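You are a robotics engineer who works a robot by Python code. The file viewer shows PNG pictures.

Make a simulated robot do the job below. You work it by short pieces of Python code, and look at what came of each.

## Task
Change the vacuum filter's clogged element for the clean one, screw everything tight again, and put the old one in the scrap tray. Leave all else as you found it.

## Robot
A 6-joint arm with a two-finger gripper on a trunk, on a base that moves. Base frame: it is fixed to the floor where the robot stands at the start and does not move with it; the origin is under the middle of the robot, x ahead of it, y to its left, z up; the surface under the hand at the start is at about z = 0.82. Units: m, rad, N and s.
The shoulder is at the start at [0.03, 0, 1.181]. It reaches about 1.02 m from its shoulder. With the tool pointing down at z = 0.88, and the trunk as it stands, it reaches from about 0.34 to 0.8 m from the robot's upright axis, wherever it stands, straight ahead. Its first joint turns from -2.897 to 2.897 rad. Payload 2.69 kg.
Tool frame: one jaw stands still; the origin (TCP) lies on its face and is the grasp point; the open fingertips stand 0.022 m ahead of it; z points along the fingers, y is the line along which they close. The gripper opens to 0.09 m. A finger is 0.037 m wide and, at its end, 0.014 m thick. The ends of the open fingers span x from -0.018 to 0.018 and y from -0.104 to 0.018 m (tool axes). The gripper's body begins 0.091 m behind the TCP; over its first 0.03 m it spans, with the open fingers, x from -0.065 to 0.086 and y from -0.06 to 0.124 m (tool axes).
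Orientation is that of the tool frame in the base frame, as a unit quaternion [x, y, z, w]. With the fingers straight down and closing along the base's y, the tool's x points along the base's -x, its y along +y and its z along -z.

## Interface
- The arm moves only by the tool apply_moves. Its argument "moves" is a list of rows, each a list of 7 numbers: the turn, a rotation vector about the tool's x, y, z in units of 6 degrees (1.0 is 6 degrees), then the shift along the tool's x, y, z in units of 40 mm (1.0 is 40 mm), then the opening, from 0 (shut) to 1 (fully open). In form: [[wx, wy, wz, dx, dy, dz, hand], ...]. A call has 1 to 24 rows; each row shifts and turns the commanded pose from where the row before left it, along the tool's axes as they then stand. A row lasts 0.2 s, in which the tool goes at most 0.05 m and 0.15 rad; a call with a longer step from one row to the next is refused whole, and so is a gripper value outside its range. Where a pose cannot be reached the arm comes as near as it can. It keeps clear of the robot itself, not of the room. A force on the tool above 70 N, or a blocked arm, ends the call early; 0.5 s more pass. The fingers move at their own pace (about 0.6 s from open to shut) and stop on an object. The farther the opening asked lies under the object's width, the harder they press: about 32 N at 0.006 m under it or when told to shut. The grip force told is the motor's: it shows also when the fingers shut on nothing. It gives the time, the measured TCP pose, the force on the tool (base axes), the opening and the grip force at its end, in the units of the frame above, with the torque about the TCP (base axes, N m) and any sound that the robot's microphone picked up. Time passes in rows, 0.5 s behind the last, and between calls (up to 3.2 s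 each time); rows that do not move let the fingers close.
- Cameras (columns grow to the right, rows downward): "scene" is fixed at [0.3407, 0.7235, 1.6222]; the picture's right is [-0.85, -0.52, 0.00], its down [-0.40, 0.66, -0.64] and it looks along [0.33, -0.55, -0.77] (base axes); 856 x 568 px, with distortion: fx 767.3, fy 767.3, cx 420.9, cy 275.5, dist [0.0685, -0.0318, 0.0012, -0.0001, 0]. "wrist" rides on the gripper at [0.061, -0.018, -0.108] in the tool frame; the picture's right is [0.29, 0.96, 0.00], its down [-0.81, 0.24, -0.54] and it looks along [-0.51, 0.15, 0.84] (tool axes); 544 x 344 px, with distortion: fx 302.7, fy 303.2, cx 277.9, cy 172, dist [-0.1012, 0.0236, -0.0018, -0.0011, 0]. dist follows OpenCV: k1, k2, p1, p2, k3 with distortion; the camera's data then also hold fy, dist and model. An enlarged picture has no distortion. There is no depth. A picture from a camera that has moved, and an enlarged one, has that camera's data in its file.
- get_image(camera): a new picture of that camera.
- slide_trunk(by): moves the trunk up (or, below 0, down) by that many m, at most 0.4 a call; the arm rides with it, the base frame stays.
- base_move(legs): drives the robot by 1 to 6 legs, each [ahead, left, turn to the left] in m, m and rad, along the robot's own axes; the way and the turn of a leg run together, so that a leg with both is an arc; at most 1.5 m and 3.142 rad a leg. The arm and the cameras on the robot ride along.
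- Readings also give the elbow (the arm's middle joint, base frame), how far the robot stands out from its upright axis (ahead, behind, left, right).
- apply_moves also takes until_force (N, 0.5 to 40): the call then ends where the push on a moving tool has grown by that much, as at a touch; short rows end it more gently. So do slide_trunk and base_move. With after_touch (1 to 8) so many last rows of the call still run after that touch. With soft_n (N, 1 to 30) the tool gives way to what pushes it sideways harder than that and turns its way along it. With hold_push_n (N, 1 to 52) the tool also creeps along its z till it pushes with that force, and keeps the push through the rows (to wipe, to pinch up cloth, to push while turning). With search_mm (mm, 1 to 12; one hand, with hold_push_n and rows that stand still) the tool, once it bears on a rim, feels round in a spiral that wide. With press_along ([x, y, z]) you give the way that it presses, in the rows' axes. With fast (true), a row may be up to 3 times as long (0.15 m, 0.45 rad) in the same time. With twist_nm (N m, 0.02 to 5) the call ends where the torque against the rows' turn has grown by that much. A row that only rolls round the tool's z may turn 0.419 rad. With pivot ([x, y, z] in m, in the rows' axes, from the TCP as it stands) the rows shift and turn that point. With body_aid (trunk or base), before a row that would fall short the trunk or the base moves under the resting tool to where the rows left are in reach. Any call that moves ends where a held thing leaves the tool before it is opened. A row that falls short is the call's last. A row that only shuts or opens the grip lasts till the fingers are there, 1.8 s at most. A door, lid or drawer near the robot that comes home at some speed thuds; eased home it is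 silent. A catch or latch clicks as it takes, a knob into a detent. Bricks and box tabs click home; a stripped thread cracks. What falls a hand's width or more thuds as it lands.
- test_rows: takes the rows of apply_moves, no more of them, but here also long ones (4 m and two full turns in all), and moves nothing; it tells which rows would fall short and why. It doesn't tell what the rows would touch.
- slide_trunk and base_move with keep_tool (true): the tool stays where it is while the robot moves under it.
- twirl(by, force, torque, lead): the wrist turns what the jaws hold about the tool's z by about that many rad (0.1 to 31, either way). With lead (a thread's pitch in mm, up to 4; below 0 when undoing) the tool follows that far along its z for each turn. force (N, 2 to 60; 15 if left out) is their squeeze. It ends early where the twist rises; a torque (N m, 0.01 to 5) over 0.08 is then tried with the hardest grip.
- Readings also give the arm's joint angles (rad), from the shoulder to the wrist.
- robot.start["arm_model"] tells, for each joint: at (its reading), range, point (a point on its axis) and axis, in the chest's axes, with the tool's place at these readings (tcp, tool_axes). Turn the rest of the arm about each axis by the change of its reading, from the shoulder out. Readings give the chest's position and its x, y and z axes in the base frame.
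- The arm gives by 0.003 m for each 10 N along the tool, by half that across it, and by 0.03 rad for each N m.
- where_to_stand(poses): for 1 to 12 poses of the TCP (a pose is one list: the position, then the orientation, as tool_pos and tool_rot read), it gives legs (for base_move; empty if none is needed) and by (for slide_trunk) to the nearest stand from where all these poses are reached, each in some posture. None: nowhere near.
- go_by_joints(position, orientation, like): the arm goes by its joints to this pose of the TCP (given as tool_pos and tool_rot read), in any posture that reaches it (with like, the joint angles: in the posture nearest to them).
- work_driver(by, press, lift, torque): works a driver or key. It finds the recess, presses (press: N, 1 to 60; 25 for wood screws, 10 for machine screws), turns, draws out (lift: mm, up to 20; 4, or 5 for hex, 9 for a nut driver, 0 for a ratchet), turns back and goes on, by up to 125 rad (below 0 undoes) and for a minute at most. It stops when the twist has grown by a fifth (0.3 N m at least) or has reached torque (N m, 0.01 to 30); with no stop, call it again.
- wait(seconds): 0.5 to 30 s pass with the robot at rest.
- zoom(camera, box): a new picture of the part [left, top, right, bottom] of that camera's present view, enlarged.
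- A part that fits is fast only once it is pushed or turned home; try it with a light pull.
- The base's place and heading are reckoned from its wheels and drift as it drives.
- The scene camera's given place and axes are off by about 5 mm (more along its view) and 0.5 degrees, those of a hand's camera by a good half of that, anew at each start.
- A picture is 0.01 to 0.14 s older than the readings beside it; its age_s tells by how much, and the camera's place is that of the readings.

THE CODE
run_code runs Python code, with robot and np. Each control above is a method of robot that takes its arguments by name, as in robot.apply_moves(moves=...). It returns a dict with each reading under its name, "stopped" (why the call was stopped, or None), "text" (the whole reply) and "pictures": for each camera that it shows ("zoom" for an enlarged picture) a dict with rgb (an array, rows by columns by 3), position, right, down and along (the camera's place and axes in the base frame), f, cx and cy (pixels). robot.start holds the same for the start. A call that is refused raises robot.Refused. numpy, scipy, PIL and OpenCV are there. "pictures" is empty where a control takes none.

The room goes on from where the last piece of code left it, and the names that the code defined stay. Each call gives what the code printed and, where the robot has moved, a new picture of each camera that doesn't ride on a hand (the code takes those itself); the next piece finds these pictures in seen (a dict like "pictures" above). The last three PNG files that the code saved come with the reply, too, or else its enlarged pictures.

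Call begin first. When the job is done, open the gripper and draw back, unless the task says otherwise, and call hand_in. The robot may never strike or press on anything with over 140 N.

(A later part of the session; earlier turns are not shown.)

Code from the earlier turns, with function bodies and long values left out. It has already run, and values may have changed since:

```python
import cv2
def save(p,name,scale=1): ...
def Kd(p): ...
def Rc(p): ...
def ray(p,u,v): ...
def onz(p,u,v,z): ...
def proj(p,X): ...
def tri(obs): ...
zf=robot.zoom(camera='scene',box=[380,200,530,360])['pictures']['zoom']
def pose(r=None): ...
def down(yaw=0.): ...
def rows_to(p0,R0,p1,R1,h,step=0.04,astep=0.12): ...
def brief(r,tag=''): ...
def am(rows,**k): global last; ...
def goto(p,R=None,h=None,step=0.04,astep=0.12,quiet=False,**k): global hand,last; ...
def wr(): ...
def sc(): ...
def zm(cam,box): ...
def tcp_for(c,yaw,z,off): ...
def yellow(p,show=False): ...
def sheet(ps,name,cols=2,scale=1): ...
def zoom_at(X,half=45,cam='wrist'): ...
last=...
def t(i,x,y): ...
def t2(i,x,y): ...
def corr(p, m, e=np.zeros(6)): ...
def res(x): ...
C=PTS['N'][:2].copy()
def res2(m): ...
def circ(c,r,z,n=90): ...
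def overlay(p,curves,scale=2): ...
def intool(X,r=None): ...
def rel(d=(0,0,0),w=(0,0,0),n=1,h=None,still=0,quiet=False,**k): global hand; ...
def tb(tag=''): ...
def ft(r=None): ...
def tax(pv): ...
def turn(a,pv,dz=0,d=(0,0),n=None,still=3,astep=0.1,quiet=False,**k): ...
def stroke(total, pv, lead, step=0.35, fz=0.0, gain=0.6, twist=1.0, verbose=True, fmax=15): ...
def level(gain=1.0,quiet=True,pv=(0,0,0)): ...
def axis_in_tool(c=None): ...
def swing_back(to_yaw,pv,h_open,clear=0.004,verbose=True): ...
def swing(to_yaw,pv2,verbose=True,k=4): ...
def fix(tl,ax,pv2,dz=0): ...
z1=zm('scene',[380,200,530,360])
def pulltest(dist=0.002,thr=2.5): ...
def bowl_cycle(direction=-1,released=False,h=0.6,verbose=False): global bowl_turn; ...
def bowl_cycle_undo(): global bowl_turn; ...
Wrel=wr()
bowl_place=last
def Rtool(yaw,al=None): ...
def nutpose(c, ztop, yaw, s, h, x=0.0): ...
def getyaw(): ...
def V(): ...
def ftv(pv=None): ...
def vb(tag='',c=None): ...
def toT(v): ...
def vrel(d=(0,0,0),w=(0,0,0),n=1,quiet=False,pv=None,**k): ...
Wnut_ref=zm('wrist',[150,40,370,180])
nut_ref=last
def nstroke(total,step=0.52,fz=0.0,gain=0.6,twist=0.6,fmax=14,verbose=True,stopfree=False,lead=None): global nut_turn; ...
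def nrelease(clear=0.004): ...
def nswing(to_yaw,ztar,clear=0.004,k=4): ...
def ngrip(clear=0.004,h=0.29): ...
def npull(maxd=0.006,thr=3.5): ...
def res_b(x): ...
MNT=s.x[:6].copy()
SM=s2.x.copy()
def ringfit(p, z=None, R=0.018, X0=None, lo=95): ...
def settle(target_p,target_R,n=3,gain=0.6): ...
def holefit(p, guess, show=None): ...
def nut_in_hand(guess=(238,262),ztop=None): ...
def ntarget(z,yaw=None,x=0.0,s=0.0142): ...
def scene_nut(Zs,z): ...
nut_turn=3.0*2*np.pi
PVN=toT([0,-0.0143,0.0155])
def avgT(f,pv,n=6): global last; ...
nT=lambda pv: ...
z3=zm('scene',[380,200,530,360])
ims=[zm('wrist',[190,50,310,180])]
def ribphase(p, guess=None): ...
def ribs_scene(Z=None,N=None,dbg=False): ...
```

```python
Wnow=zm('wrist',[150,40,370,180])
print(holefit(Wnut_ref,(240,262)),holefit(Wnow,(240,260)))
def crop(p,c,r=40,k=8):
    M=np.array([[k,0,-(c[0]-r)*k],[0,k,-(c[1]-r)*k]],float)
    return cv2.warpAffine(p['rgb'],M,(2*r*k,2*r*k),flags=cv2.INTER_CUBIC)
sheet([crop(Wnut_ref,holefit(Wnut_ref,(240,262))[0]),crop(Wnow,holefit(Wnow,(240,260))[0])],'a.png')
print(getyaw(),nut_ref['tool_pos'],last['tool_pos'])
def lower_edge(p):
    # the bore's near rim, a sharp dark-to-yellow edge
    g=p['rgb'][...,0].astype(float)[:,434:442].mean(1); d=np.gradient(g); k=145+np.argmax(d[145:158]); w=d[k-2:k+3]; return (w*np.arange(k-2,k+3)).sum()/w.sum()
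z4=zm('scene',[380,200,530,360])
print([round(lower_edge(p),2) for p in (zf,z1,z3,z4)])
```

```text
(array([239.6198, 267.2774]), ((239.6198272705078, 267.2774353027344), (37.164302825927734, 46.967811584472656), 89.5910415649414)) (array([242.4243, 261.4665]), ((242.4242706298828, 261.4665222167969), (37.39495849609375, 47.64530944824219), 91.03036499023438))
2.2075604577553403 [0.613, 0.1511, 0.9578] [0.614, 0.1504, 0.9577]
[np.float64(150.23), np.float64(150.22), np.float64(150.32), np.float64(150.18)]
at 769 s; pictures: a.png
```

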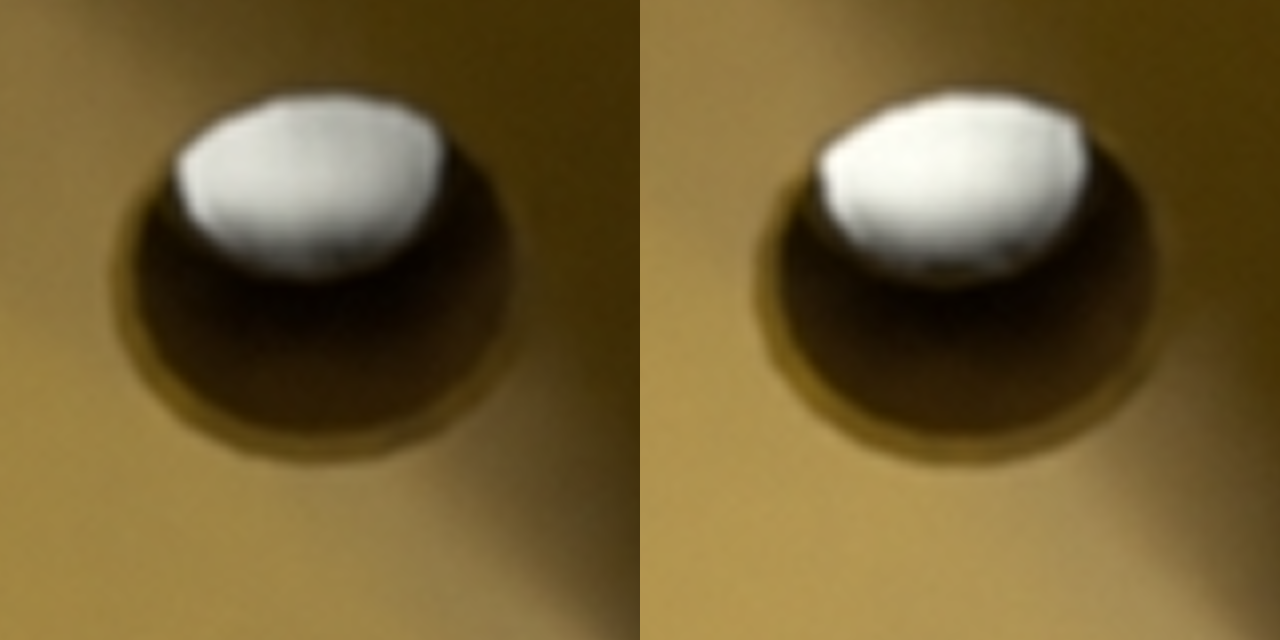

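```python
def ribs2(Z,N=18):
    q=corr(Z,SM); X=onz(corr(zf,SM),437.8,140.6,0.9475)
    rgb=cv2.GaussianBlur(Z['rgb'].astype(np.float32),(0,0),0.7); yel=((rgb[...,0]+rgb[...,1])/2-rgb[...,2])/(rgb.sum(2)+20)
    a0=np.arctan2(X[1]-0.7235,X[0]-0.3407)
    aa=np.linspace(-0.95,0.95,190); rr=np.linspace(0.0145,0.0187,60); out=[]
    for a in aa+a0:
        uv=proj(q,X+np.c_[rr*np.cos(a),rr*np.sin(a),0*rr]).astype(np.float32)
        v=cv2.remap(yel,uv[None,:,0],uv[None,:,1],cv2.INTER_LINEAR)[0]; out.append(np.clip((v-v[-5:].mean())/(v[:6].mean()-v[-5:].mean()),0,1).mean())
    out=np.array(out); out=(out-np.polyval(np.polyfit(aa,out,3),aa))*np.hanning(len(aa))
    return round(float(np.angle((out*np.exp(1j*N*aa)).sum())/N),3)
print('start',ribs2(zf),ribs2(z1),'before last',ribs2(z3),'now',ribs2(z4))
BX=[410,200,510,270]
nrelease(); nswing(2.55,0.9566,k=2); ngrip(h=0.0); print(ribs2(zm('scene',BX)))
for i in range(3):
    y0=getyaw()
    vrel(w=(0,0,0.04),n=2,pv=PVN,twist_nm=0.35,quiet=True); stp=last['stopped']; T1=nT(PVN)[2]
    print('hand %.3f'%(getyaw()-y0),'ribs',ribs2(zm('scene',BX)),'T %.3f'%T1,'F',ftv()[0].round(1),last['opening'],last['grasp_force'],stp)
    if stp: break
print(last['text'])
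```

```text
start 0.004 0.005 before last 0.16 now 0.115
  fix tilt [0.0023 0.0001] xy [ 0.  -0.8] z -0.5
 z 0.9561 yaw 2.549 tilt [-0.  0.] ax [  0.7 -13.5] F [ 0.2  1.2 -0.3] T [ 0.09 -0.   -0.  ] op 0.0326 g 29.8  
0.109
hand -0.030 ribs 0.093 T -0.322 F [ 2.2 -0.4 -1.2] 0.0326 29.8 None
hand -0.038 ribs 0.052 T -0.336 F [ 2.5 -1.2 -0.1] 0.0326 30.0 None
hand -0.044 ribs 0.033 T -0.304 F [ 3.8 -1.4 -0.7] 0.0326 30.0 None
clock: 777.8
tool_pos: [0.6144, 0.1489, 0.9558]
tool_rot: [0.936, -0.344, -0.025, 0.072]
contact_force: [3.8, -1.4, 0.7]
ft_torque: [0.09, -0.02, 0.25]
opening: 0.0326
grasp_force: 30.0
joint angles: [-0.283, 0.84, 0.0, 1.489, -0.106, 0.941, -2.087]
elbow: [0.3465, 0.0908, 1.4242]
joints allow a turn about the tool's z of: [5.061, -0.873]
trunk travel left (down, up): [-0.25, 0.29]
robot x, y, heading: [0.0019, -0.0009, -0.001]
stands out: [0.708, 0.27, 0.27, 0.27]
chest position: [0.0052, 0.0009, 1.1805]
chest axes: [[1.0, 0.0, -0.0042], [0.0, 1.0, -0.0008], [0.0042, 0.0008, 1.0]]
at 778 s; pictures: scene, 888_zoom.png, 890_zoom.png, 892_zoom.png
```

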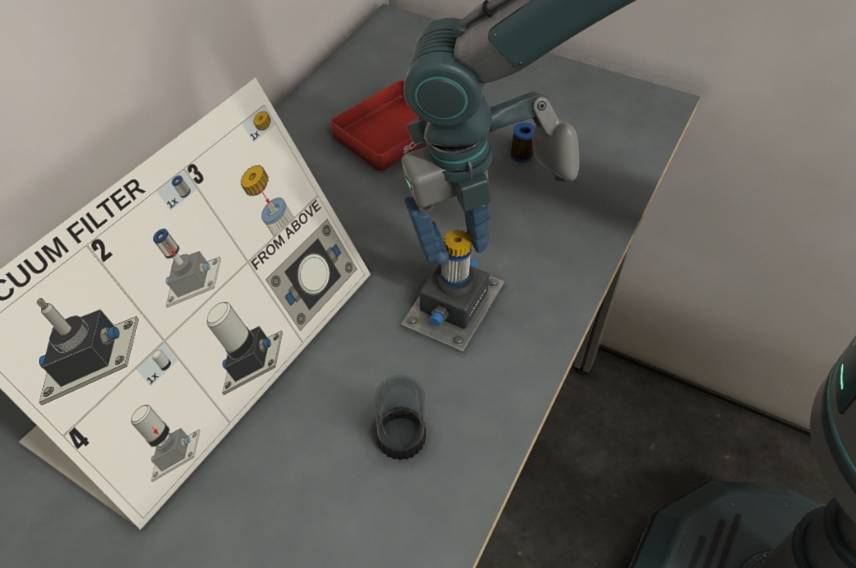

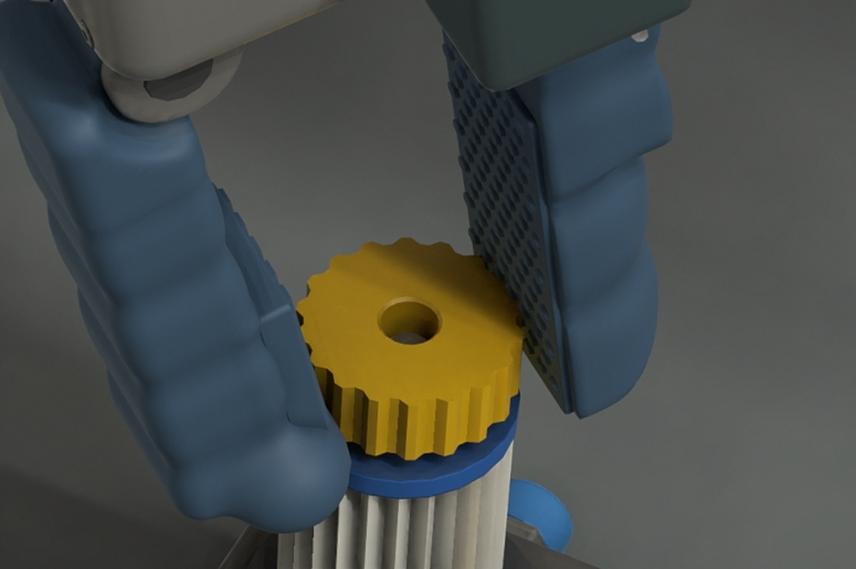

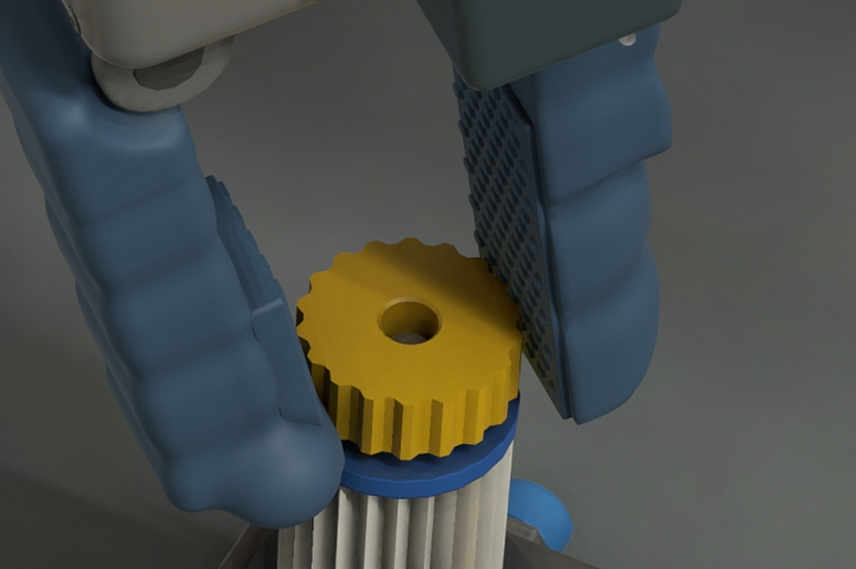

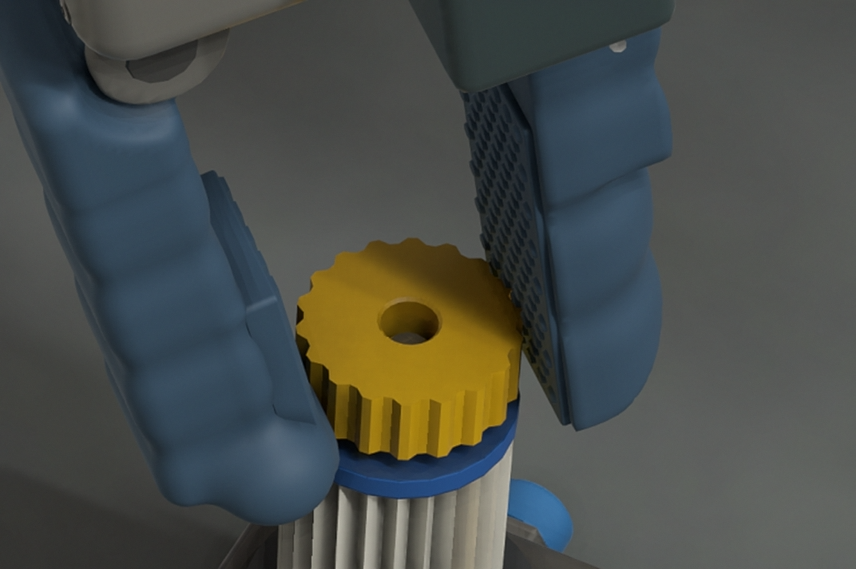

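```python
known=set(last.keys())|{'mean force',"joints allow a turn about the tool's z of"}
odd=[]
def am(rows,**k):
    global last
    last=robot.apply_moves(moves=rows,**k)
    ex={a:b for a,b in last.items() if a not in known}
    lines=[l for l in last['text'].split('\n') if any(w in l.lower() for w in ('sound','heard','crack','click','thud','microphone'))]
    if lines: print('!!!',lines)
    if ex: odd.append(ex)
    return last
print('relaxed',avgT(nT,PVN,5).round(3),ribs2(zm('scene',BX)))
nrelease(); nswing(2.15,0.9566,k=2); ngrip(h=0.28); print(ribs2(zm('scene',BX)))
for i in range(5):
    y0=getyaw()
    vrel(w=(0,0,-0.06),n=2,still=3,pv=PVN,twist_nm=1.0,quiet=True); T1=nT(PVN)[2]
    T=avgT(nT,PVN,3)
    print('hand %.3f'%(getyaw()-y0),'ribs',ribs2(zm('scene',BX)),'T %.3f'%T1,T.round(3),'F',ftv()[0].round(1),last['opening'],last['grasp_force'])
save(zm('scene',BX),'a.png')
```

```text
relaxed [ 0.058 -0.053 -0.121] 0.021
  fix tilt [ 0.0032 -0.0045] xy [-0.8  1.7] z 0.0
 z 0.9557 yaw 2.148 tilt [0.001 0.004] ax [ -0.8 -14.2] F [-0.2 -2.6 -0.1] T [ 0.03  0.02 -0.03] op 0.0319 g 30.8  
0.023
hand 0.064 ribs 0.087 T 0.139 [-0.016  0.019  0.051] F [ 0.1 -2.8  0.8] 0.0319 30.8
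hand 0.058 ribs 0.145 T 0.129 [-0.043  0.035  0.066] F [-0.  -3.2 -0.2] 0.0319 30.4
hand 0.059 ribs -0.142 T 0.086 [-0.006  0.069  0.044] F [ 0.5 -3.4  0.5] 0.0319 30.7
hand 0.061 ribs -0.081 T 0.183 [-0.012  0.058  0.068] F [-0.5 -3.4 -0. ] 0.0319 30.7
hand 0.062 ribs -0.018 T 0.202 [ 0.109 -0.019  0.03 ] F [ 0.9 -2.  -0.3] 0.0319 30.3
at 799 s; pictures: scene, a.png
```

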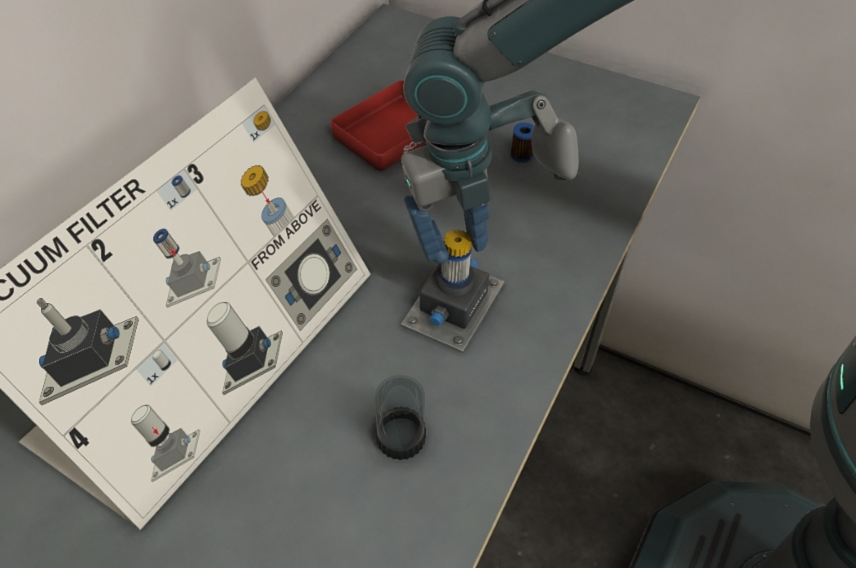

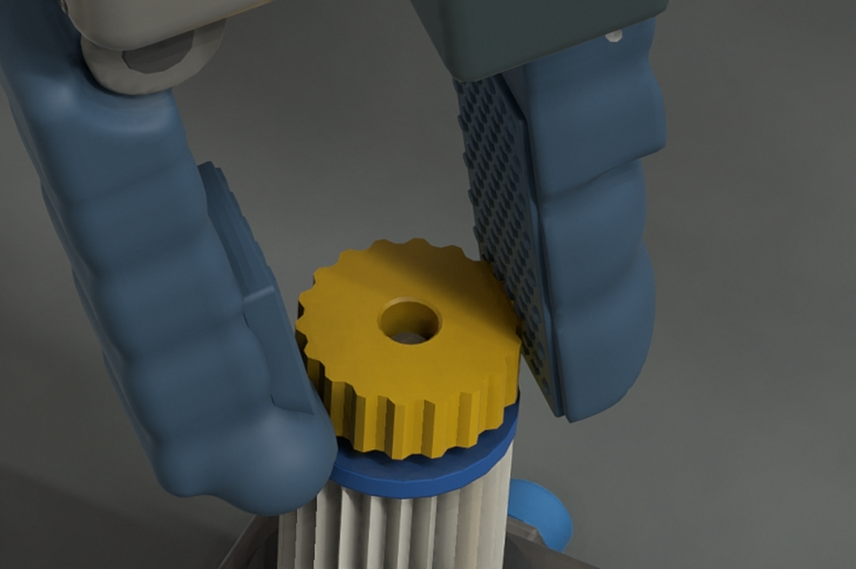

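```python
prev=ribs2(zm('scene',BX)); tot=0
def ribstep():
    global prev,tot
    r=ribs2(zm('scene',BX)); d=(prev-r+np.pi/18)%(2*np.pi/18)-np.pi/18; prev=r; tot+=d; return r,round(d,3),round(tot,3)
for i in range(8):
    y0=getyaw()
    vrel(w=(0,0,0.05),n=2,pv=PVN,twist_nm=0.4,quiet=True); stp=last['stopped']; T1=nT(PVN)[2]
    print('hand %.3f'%(getyaw()-y0),'ribs',ribstep(),'T %.3f'%T1,'F',ftv()[0].round(1),last['opening'],last['grasp_force'],stp)
    if stp or tot>0.27: break
save(zm('scene',BX),'a.png'); print(odd)
```

```text
hand -0.044 ribs (-0.021, 0.003, 0.003) T -0.195 F [ 0.3 -3.1  0.4] 0.0319 29.7 None
hand -0.049 ribs (-0.048, 0.027, 0.03) T -0.184 F [ 0.3 -2.1 -1.3] 0.0318 30.2 None
hand -0.048 ribs (-0.078, 0.03, 0.06) T -0.299 F [-0.1 -3.8 -1.9] 0.0319 30.5 None
hand -0.048 ribs (-0.121, 0.043, 0.103) T -0.289 F [-1.6 -2.  -2. ] 0.0314 29.6 None
hand -0.048 ribs (-0.168, 0.047, 0.15) T -0.340 F [-0.8 -0.6 -1.4] 0.0314 29.3 None
hand -0.054 ribs (0.128, 0.053, 0.203) T -0.264 F [-2.6 -2.6 -1.1] 0.0314 30.1 None
hand -0.050 ribs (0.08, 0.048, 0.251) T -0.295 F [-3.2 -4.  -1.3] 0.0317 30.2 None
hand -0.047 ribs (0.038, 0.042, 0.293) T -0.407 F [-1.  -3.6 -0.8] 0.0317 29.7 None
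[]
at 805 s; pictures: scene, a.png
```

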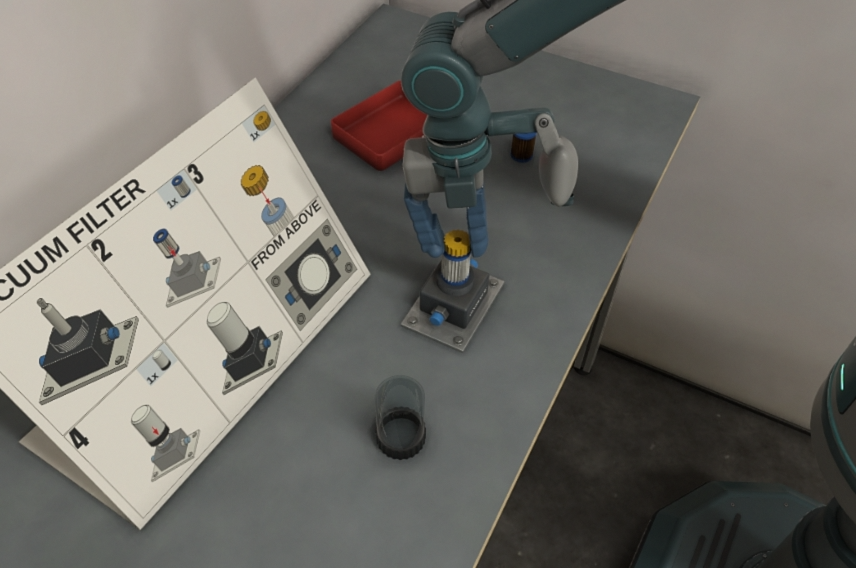

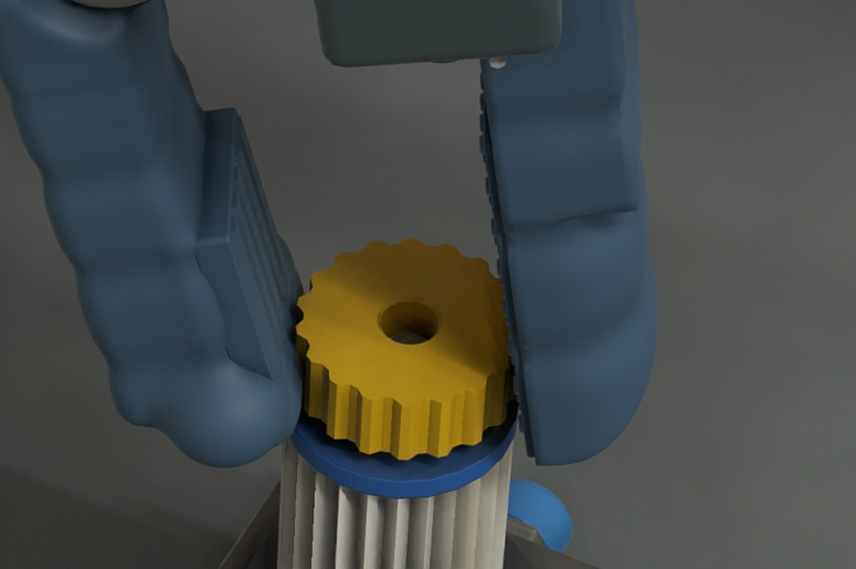

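```python
nrelease(); vrel(d=(0,0,-0.07),n=4)
print('ribs',ribs2(zm('scene',BX)))
pb,Rb=pose(bowl_place); BP=(pb+Rb.apply([0,-0.0271,0]))[:2]; print(BP)
goto(tcp_for(BP,1.6,1.02,(0,-0.034)),down(1.6),h=0.9,step=0.03,astep=0.08)
goto(tcp_for(BP,1.6,0.95,(0,-0.034)),down(1.6),step=0.02)
Wb1=zoom_at([BP[0],BP[1],0.87],75)[0]
goto(tcp_for(BP,1.6,0.8815,(0,-0.034)),down(1.6),step=0.005,until_force=3)
Wb2=zm('wrist',[90,20,350,260])
cur=[circ(BP,0.027,0.912),circ(BP,0.030,0.822),circ(BP,0.030,0.838),circ(BP,0.0245,0.838)]
def bright(im): return (255*(im/255.)**0.6).astype(np.uint8)
sheet([bright(overlay(corr(p,MNT),cur,1.5)) for p in (Wb1,Wb2)],'a.png')
```

```text
z 1.0259 yaw 2.053 tilt [-0.004  0.003] ax [ -2.  -19.3] F [-0.4  0.   0.1] T [0.02 0.   0.03] op 0.0471 g 0.1  
ribs 0.029
[0.5797 0.3609]
 p [0.5459 0.3619 1.0207] yaw 1.602 z [ 0.0014  0.0014 -1.    ] F [-0.6, -0.1, -0.5] T [0.01, 0.0, 0.02] op 0.0809 g 0.1 stop: None
 p [0.5447 0.3598 0.95  ] yaw 1.602 z [ 0. -0. -1.] F [-0.9, 0.0, 0.5] T [0.0, 0.03, 0.02] op 0.0809 g 0.1 stop: None
 p [0.5471 0.3584 0.882 ] yaw 1.596 z [ 0.     -0.0028 -1.    ] F [0.9, 0.4, -0.4] T [-0.01, 0.03, 0.03] op 0.0809 g 0.0 stop: None
at 814 s; pictures: scene, a.png
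```

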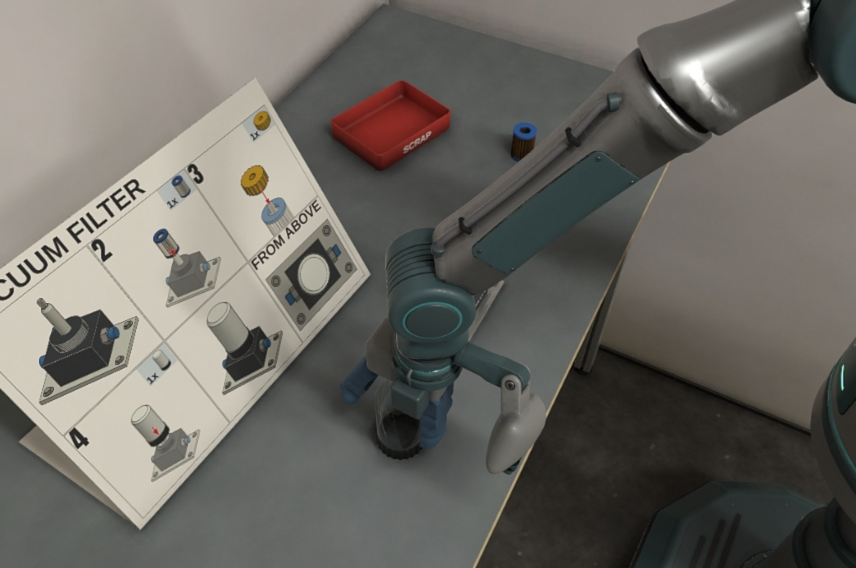

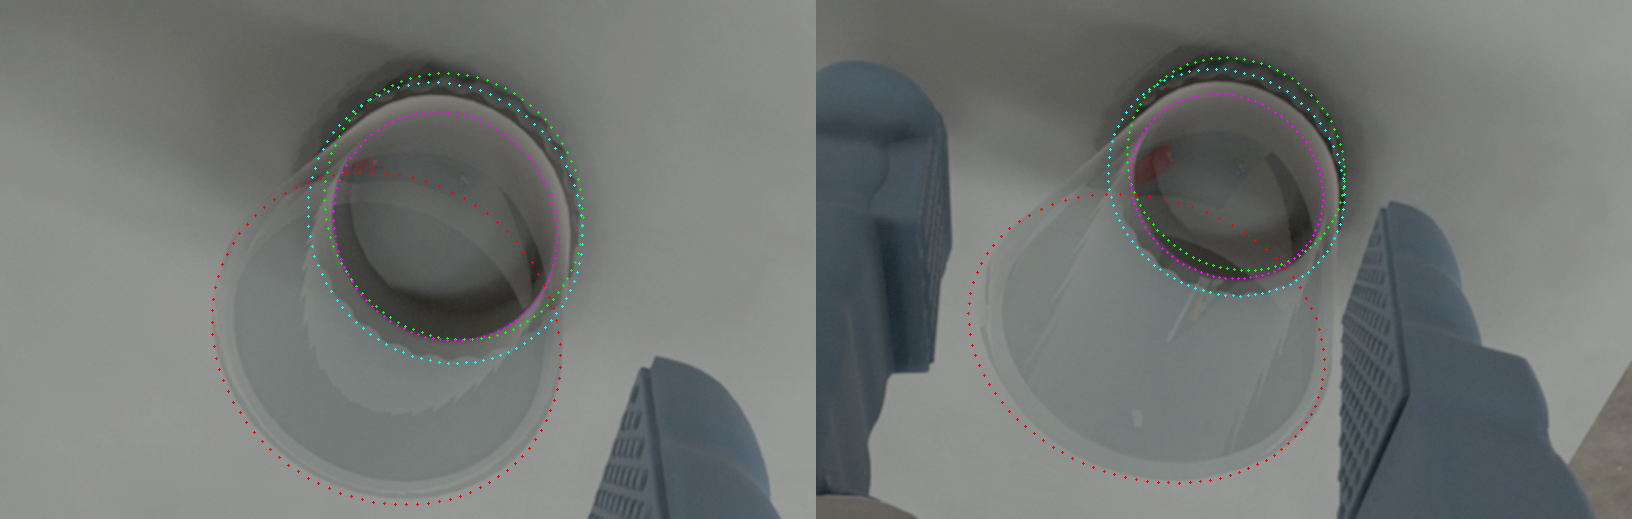

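```python
a=axis_in_tool(BP); print(a)
rel(d=(0.6*a[0],a[1]+0.0278,0.0005),n=4,h=0.72,still=1)
rel(n=3,h=0.675); rel(n=3,h=0.64); rel(n=4,h=0.55)
bowl_grip=last
rel(d=(0,0,-0.02),n=4); rel(d=(0,0,-0.15),n=6)
goto(tcp_for(C,2.95,1.05,(0,-0.0271)),down(2.95),step=0.025,astep=0.08)
Wh=wr()
sheet([Wrel,Wh,(0.5*Wrel['rgb']+0.5*Wh['rgb']).astype(np.uint8)],'a.png',2,1.5)
save(zm('scene',[390,150,530,310]),'b.png')
```

```text
[-0.0017 -0.0326]
 p [0.5515 0.3613 0.8805] yaw 1.596 tilt [-0.001 -0.001] ax [204.9 -67.6] Ft [ 0.4 -0.5 -0.4] Tt [-0.02 -0.   -0.02] op 0.065 g 0.0  
 p [0.5515 0.3612 0.88  ] yaw 1.593 tilt [-0.003 -0.003] ax [204.6 -68.1] Ft [0.  0.1 0.4] Tt [-0.    0.01 -0.04] op 0.0612 g 1.6  
 p [0.5515 0.3616 0.8802] yaw 1.593 tilt [0.003 0.   ] ax [205.  -68.1] Ft [-0.2 -0.2 -0. ] Tt [-0.04 -0.01 -0.02] op 0.0601 g 15.1  
 p [0.5512 0.3592 0.8803] yaw 1.593 tilt [ 0.001 -0.001] ax [202.6 -68.5] Ft [-0.1  0.1 -0.2] Tt [-0.01 -0.03 -0.01] op 0.0593 g 30.0  
 p [0.5513 0.3617 0.9011] yaw 1.593 tilt [ 0.001 -0.001] ax [205.1 -68.3] Ft [-0.2  0.4  1.4] Tt [-0.03 -0.03  0.01] op 0.0593 g 30.1  
 p [0.5524 0.3604 1.0505] yaw 1.593 tilt [ 0.    -0.003] ax [203.8 -67.3] Ft [-0.5 -0.3  0.8] Tt [-0.02 -0.   -0.  ] op 0.0593 g 29.9  
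 p [0.6178 0.131  1.0493] yaw 2.949 z [ 0.0024  0.0038 -1.    ] F [0.7, 0.6, 0.2] T [-0.05, -0.03, 0.03] op 0.0593 g 30.1 stop: None
at 826 s; pictures: scene, a.png, b.png
```

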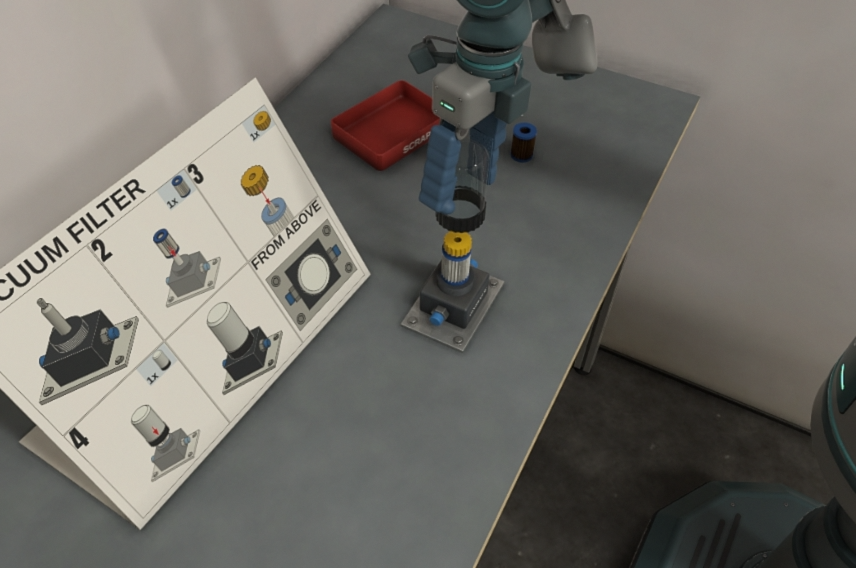

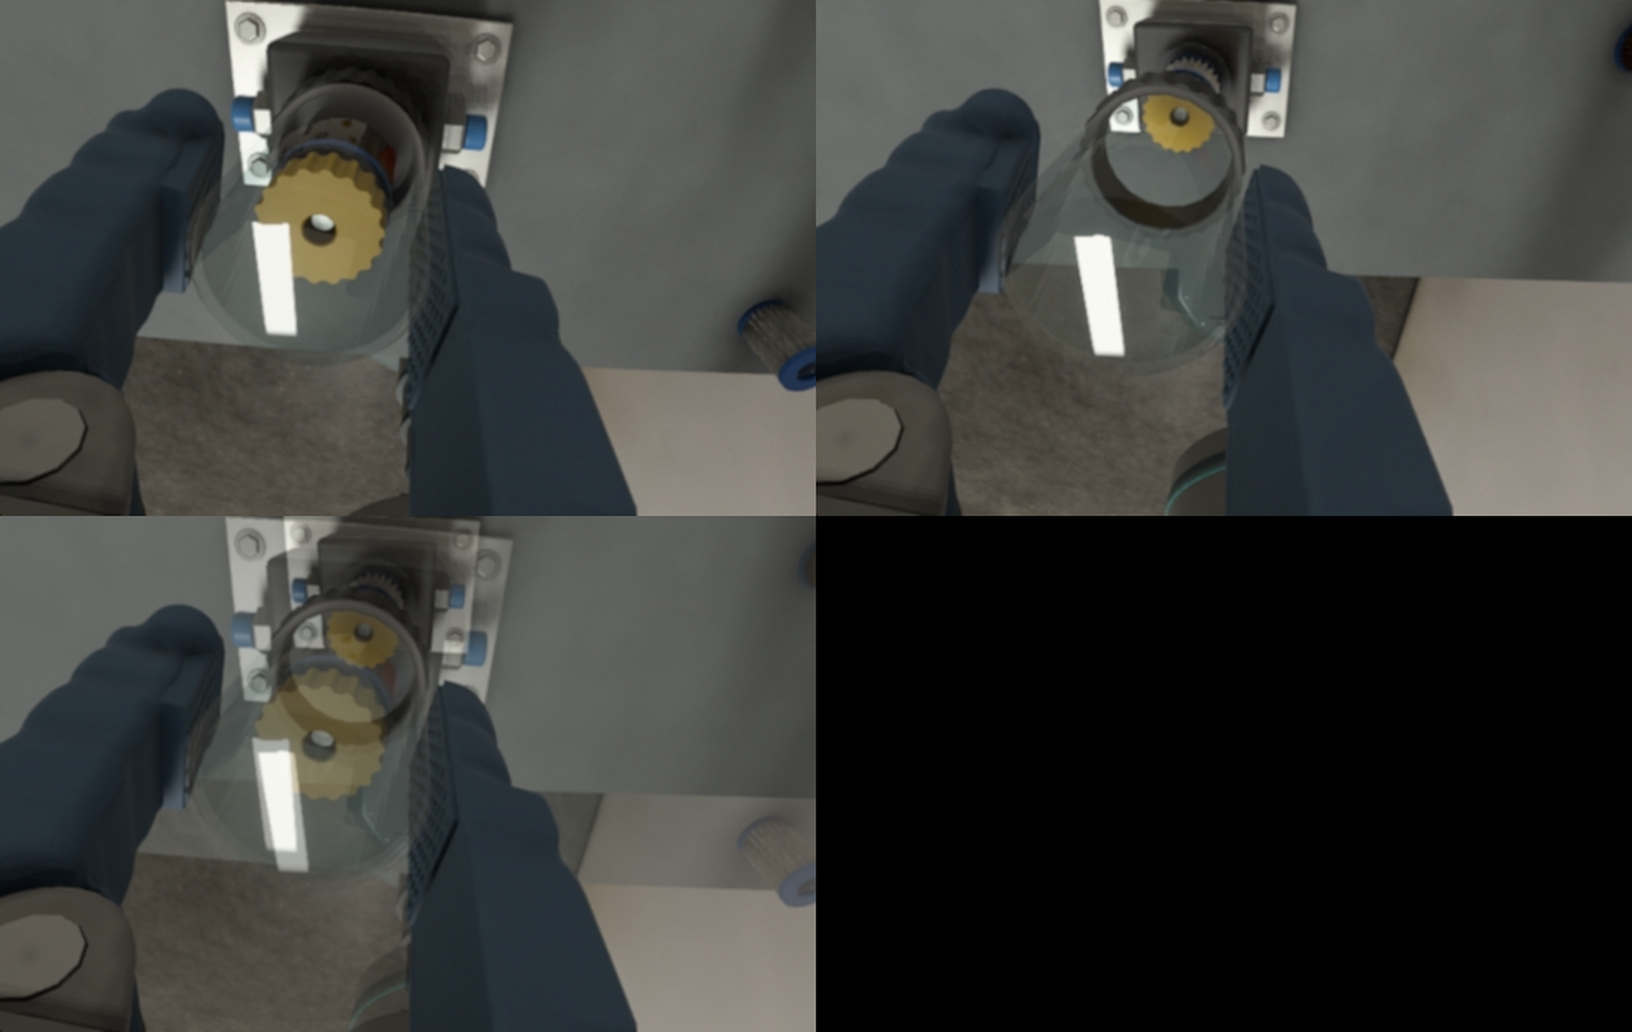

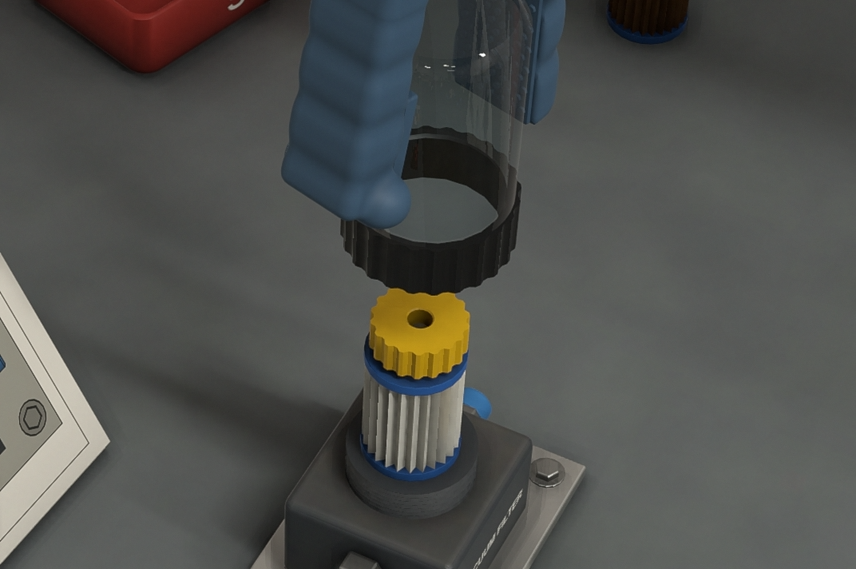

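```python
offb=(-0.0003,-0.0270)
goto(tcp_for(C,2.95,1.015,offb),down(2.95),step=0.02); settle(tcp_for(C,2.95,1.015,offb),down(2.95),n=1,gain=0.5); tb()
goto(tcp_for(C,2.95,0.948,offb),down(2.95),step=0.005,until_force=3); tb()
if not last['stopped']: settle(tcp_for(C,2.95,0.948,offb),down(2.95),n=2,gain=0.5); tb()
Zb=zm('scene',[380,200,530,360]); zb=pose()[0][2]-0.0585
cur=[circ(C,0.0295,zb),circ(C,0.0295,zb+0.016),circ(C,0.024,0.870)]
a=bright(overlay(corr(Zb,SM),cur,3)[560:1120,960:1620]); b=bright(overlay(corr(zf,SM),[circ(C,0.0295,0.870),circ(C,0.0295,0.886)],3)[560:1120,960:1620])
sheet([b,a],'a.png')
Wb3=zm('wrist',[110,30,330,250]); save({'rgb':bright(overlay(corr(Wb3,MNT),cur+[circ(C,0.024,0.883)],2.5))},'b.png')
```

```text
p [0.6203 0.1312 1.0137] yaw 2.947 z [-0.0018  0.0022 -1.    ] F [0.5, 0.5, 0.6] T [0.0, 0.03, 0.03] op 0.0593 g 30.3 stop: None
 p [0.6206 0.1313 1.0138] yaw 2.947 tilt [-0.002  0.002] ax [ -1.6 -27.1] Ft [-0.3  0.2  0.2] Tt [-0.04  0.02 -0.01] op 0.0593 g 30.3  
 p [0.6192 0.1325 0.9495] yaw 2.955 z [ 0.0032 -0.0083 -1.    ] F [1.0, 0.6, -1.3] T [-0.07, -0.01, -0.03] op 0.0593 g 29.9 stop: None
 p [0.6192 0.1325 0.9495] yaw 2.955 tilt [ 0.003 -0.008] ax [  0.2 -26.2] Ft [ 0.9 -0.8  1.3] Tt [-0.07  0.02  0.03] op 0.0593 g 29.9  
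 p [0.6194 0.1322 0.948 ] yaw 2.947 tilt [ 0.002 -0.   ] ax [ -0.3 -26.5] Ft [0.3 0.  0.8] Tt [ 0.01 -0.01  0.  ] op 0.0593 g 30.3
at 831 s; pictures: scene, a.png, b.png
```

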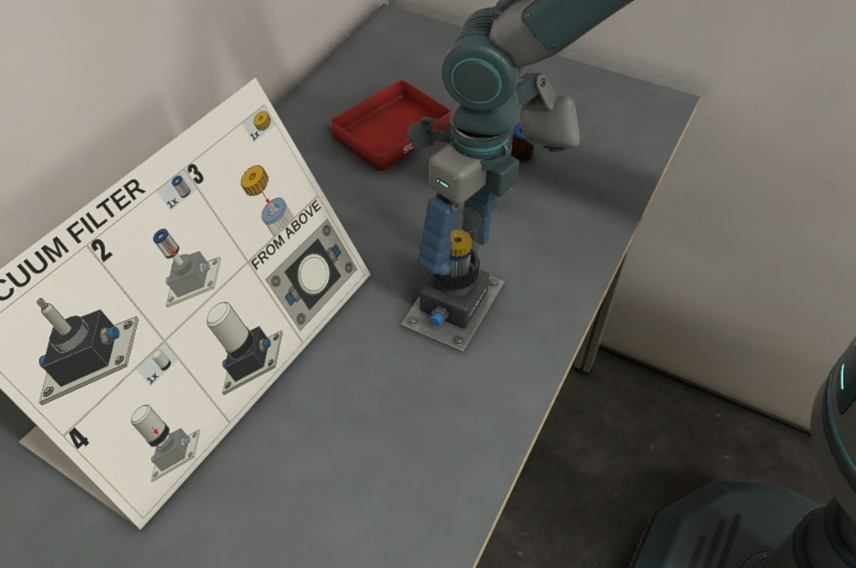

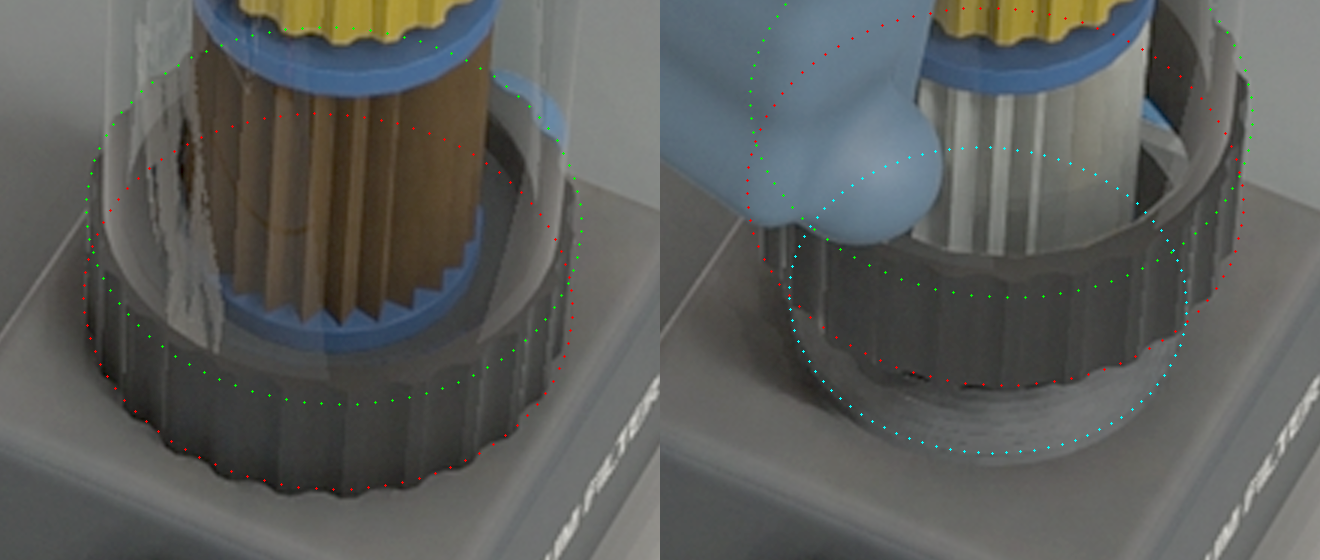

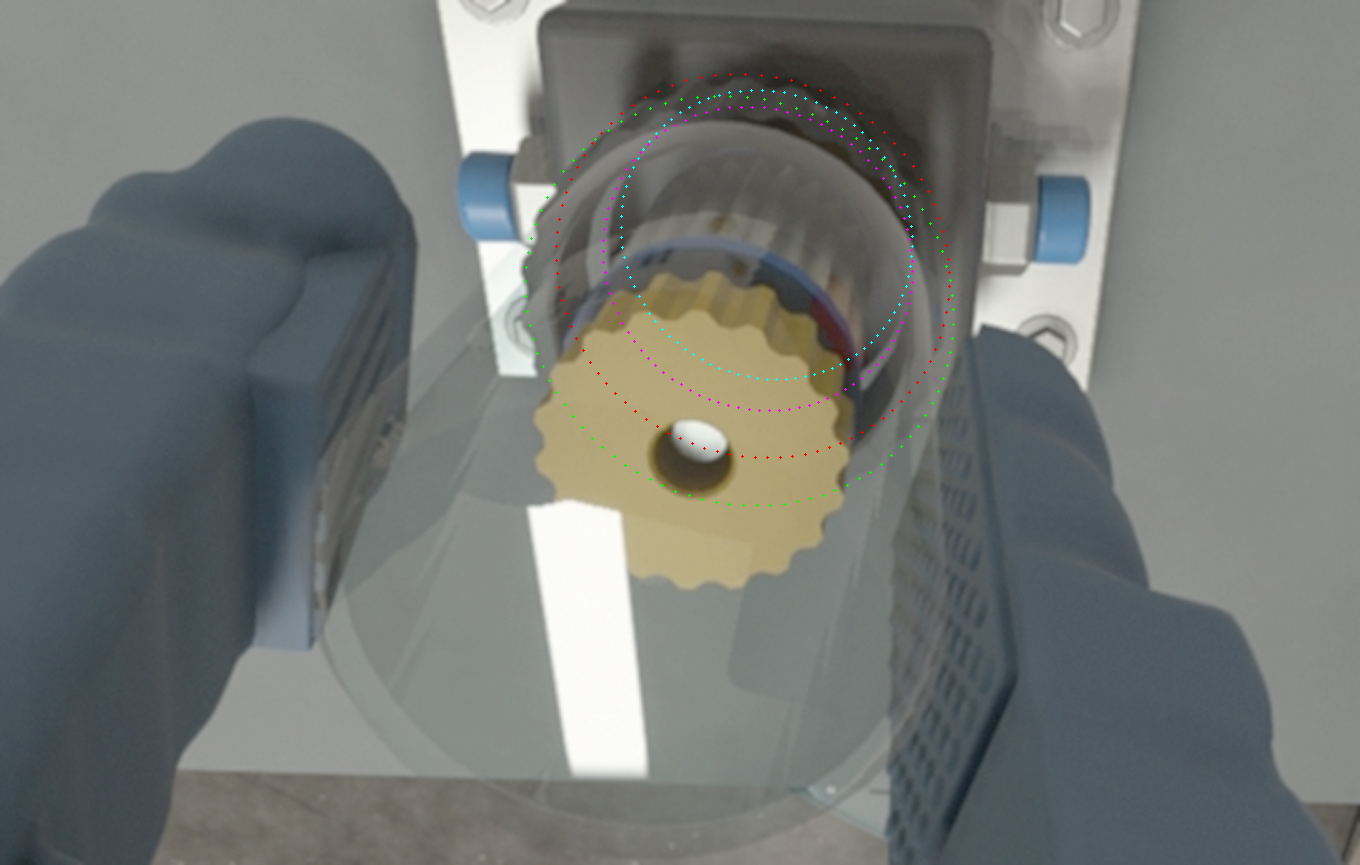

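```python
rel(d=(0.0002,0.0002,0.018),n=20,until_force=3)
rel(n=3)
Zb=zm('scene',[380,200,530,360])
a=bright(overlay(corr(Zb,SM),[circ(C,0.0295,0.876)],3)[560:1120,960:1620])
sheet([b,a],'a.png')
```

```text
p [0.6189 0.1328 0.9344] yaw 2.949 tilt [ 0.002 -0.002] ax [  0.4 -26. ] Ft [ 0.5  0.7 -1.1] Tt [-0.13  0.02  0.02] op 0.0593 g 29.6 stopped in row 18: the force on the tool changed by as much as was asked; the commanded pose now lies on the row's line, as far along as the tool got 
 p [0.6189 0.1328 0.9344] yaw 2.949 tilt [ 0.002 -0.002] ax [  0.4 -26. ] Ft [ 0.6 -0.1 -0.8] Tt [-0.18 -0.02 -0.02] op 0.0593 g 29.8
at 836 s; pictures: scene, a.png
```

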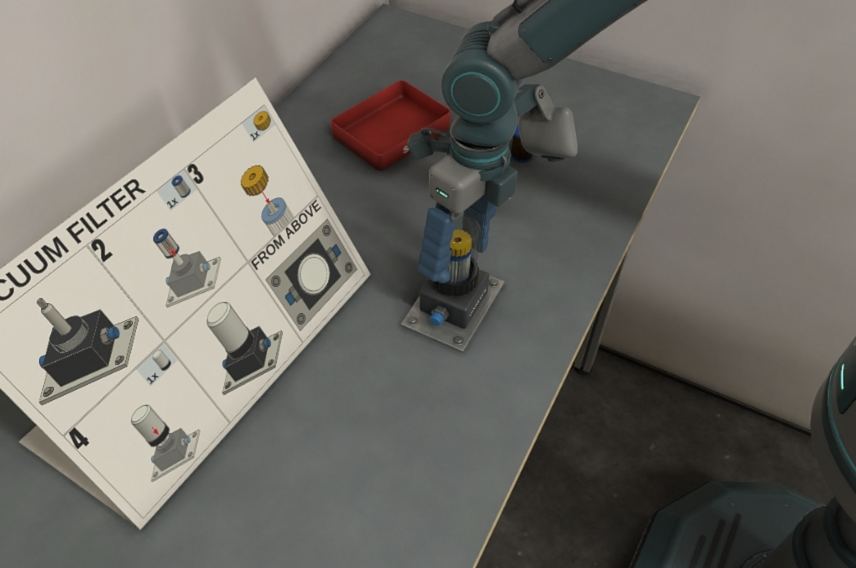

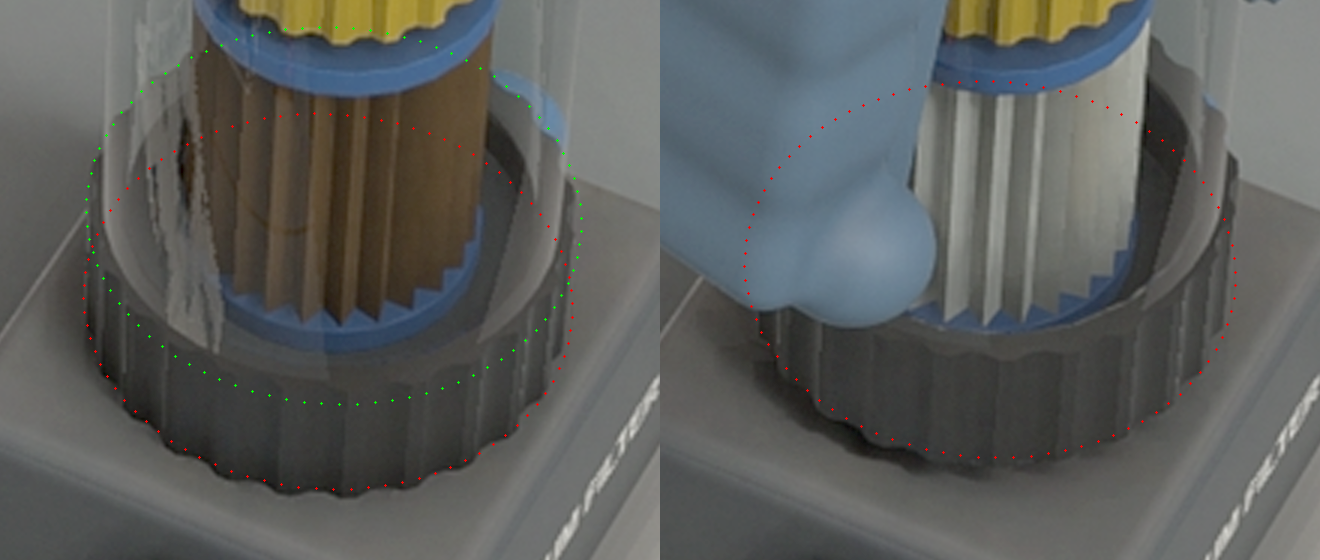

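```python
bowl_turn=3.0*2*np.pi
rel(d=(0,0,0.001),still=3)
dn=stroke(2.75,[0,-0.0268,0],0.002,step=0.46,fz=-3.0,twist=0.5); bowl_turn-=dn; print(bowl_turn/2/np.pi)
z0=pose()[0][2]
for k in range(1,8):
    rel(d=(0,0,-0.001),still=3,quiet=True)
    if ft()[0][2]>4: break
print('pull',k,ft()[0],(pose()[0][2]-z0)*1000)
rel(d=(0,0,0.002))
```

```text
p [0.6189 0.1328 0.9344] yaw 2.949 tilt [ 0.002 -0.002] ax [  0.4 -26. ] Ft [ 0.4 -0.2 -0.7] Tt [-0.19  0.02 -0.01] op 0.0593 g 29.7  
Tax -0.03 p [0.6082 0.1371 0.9333] yaw 2.488 tilt [-0.001 -0.004] ax [ -0.1 -26.5] Ft [ 0.6  0.2 -3.2] Tt [-0.13 -0.07 -0.01] op 0.0593 g 29.6  
Tax 0.01 p [0.5989 0.1462 0.9345] yaw 2.027 tilt [-0.002 -0.003] ax [  0.4 -28.1] Ft [ 0.5 -1.  -1.4] Tt [-0.13  0.02  0.02] op 0.0593 g 29.8  
Tax 0.01 p [0.5976 0.1579 0.9332] yaw 1.572 tilt [ 0.    -0.003] ax [ -0.3 -26.7] Ft [ 0.7 -0.8 -3.7] Tt [-0.12  0.1   0.03] op 0.0593 g 30.3  
Tax -0.04 p [0.601  0.1696 0.9326] yaw 1.115 tilt [-0.004 -0.   ] ax [  0.  -25.9] Ft [ 0.  -2.5 -3.3] Tt [-0.27  0.23 -0.04] op 0.0593 g 29.7  
Tax -0.05 p [0.6094 0.1806 0.9333] yaw 0.660 tilt [-0.003  0.001] ax [  2.  -26.8] Ft [-0.4 -0.9 -1.6] Tt [-0.06  0.22 -0.06] op 0.0593 g 29.6  
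Tax 0.02 p [0.6199 0.1853 0.9336] yaw 0.194 tilt [-0.002  0.002] ax [  1.  -27.4] Ft [-0.  -0.1 -1.7] Tt [-0.01  0.18  0.02] op 0.0593 g 29.6  
2.5615500054509655
pull 3 [-0.3118 -1.5834  6.746 ] 0.0
 p [0.6198 0.1853 0.9336] yaw 0.196 tilt [-0.002  0.002] ax [  0.9 -27.4] Ft [ 0.2 -1.8  2.9] Tt [0.02 0.26 0.01] op 0.0593 g 30.0
at 849 s; pictures: scene
```

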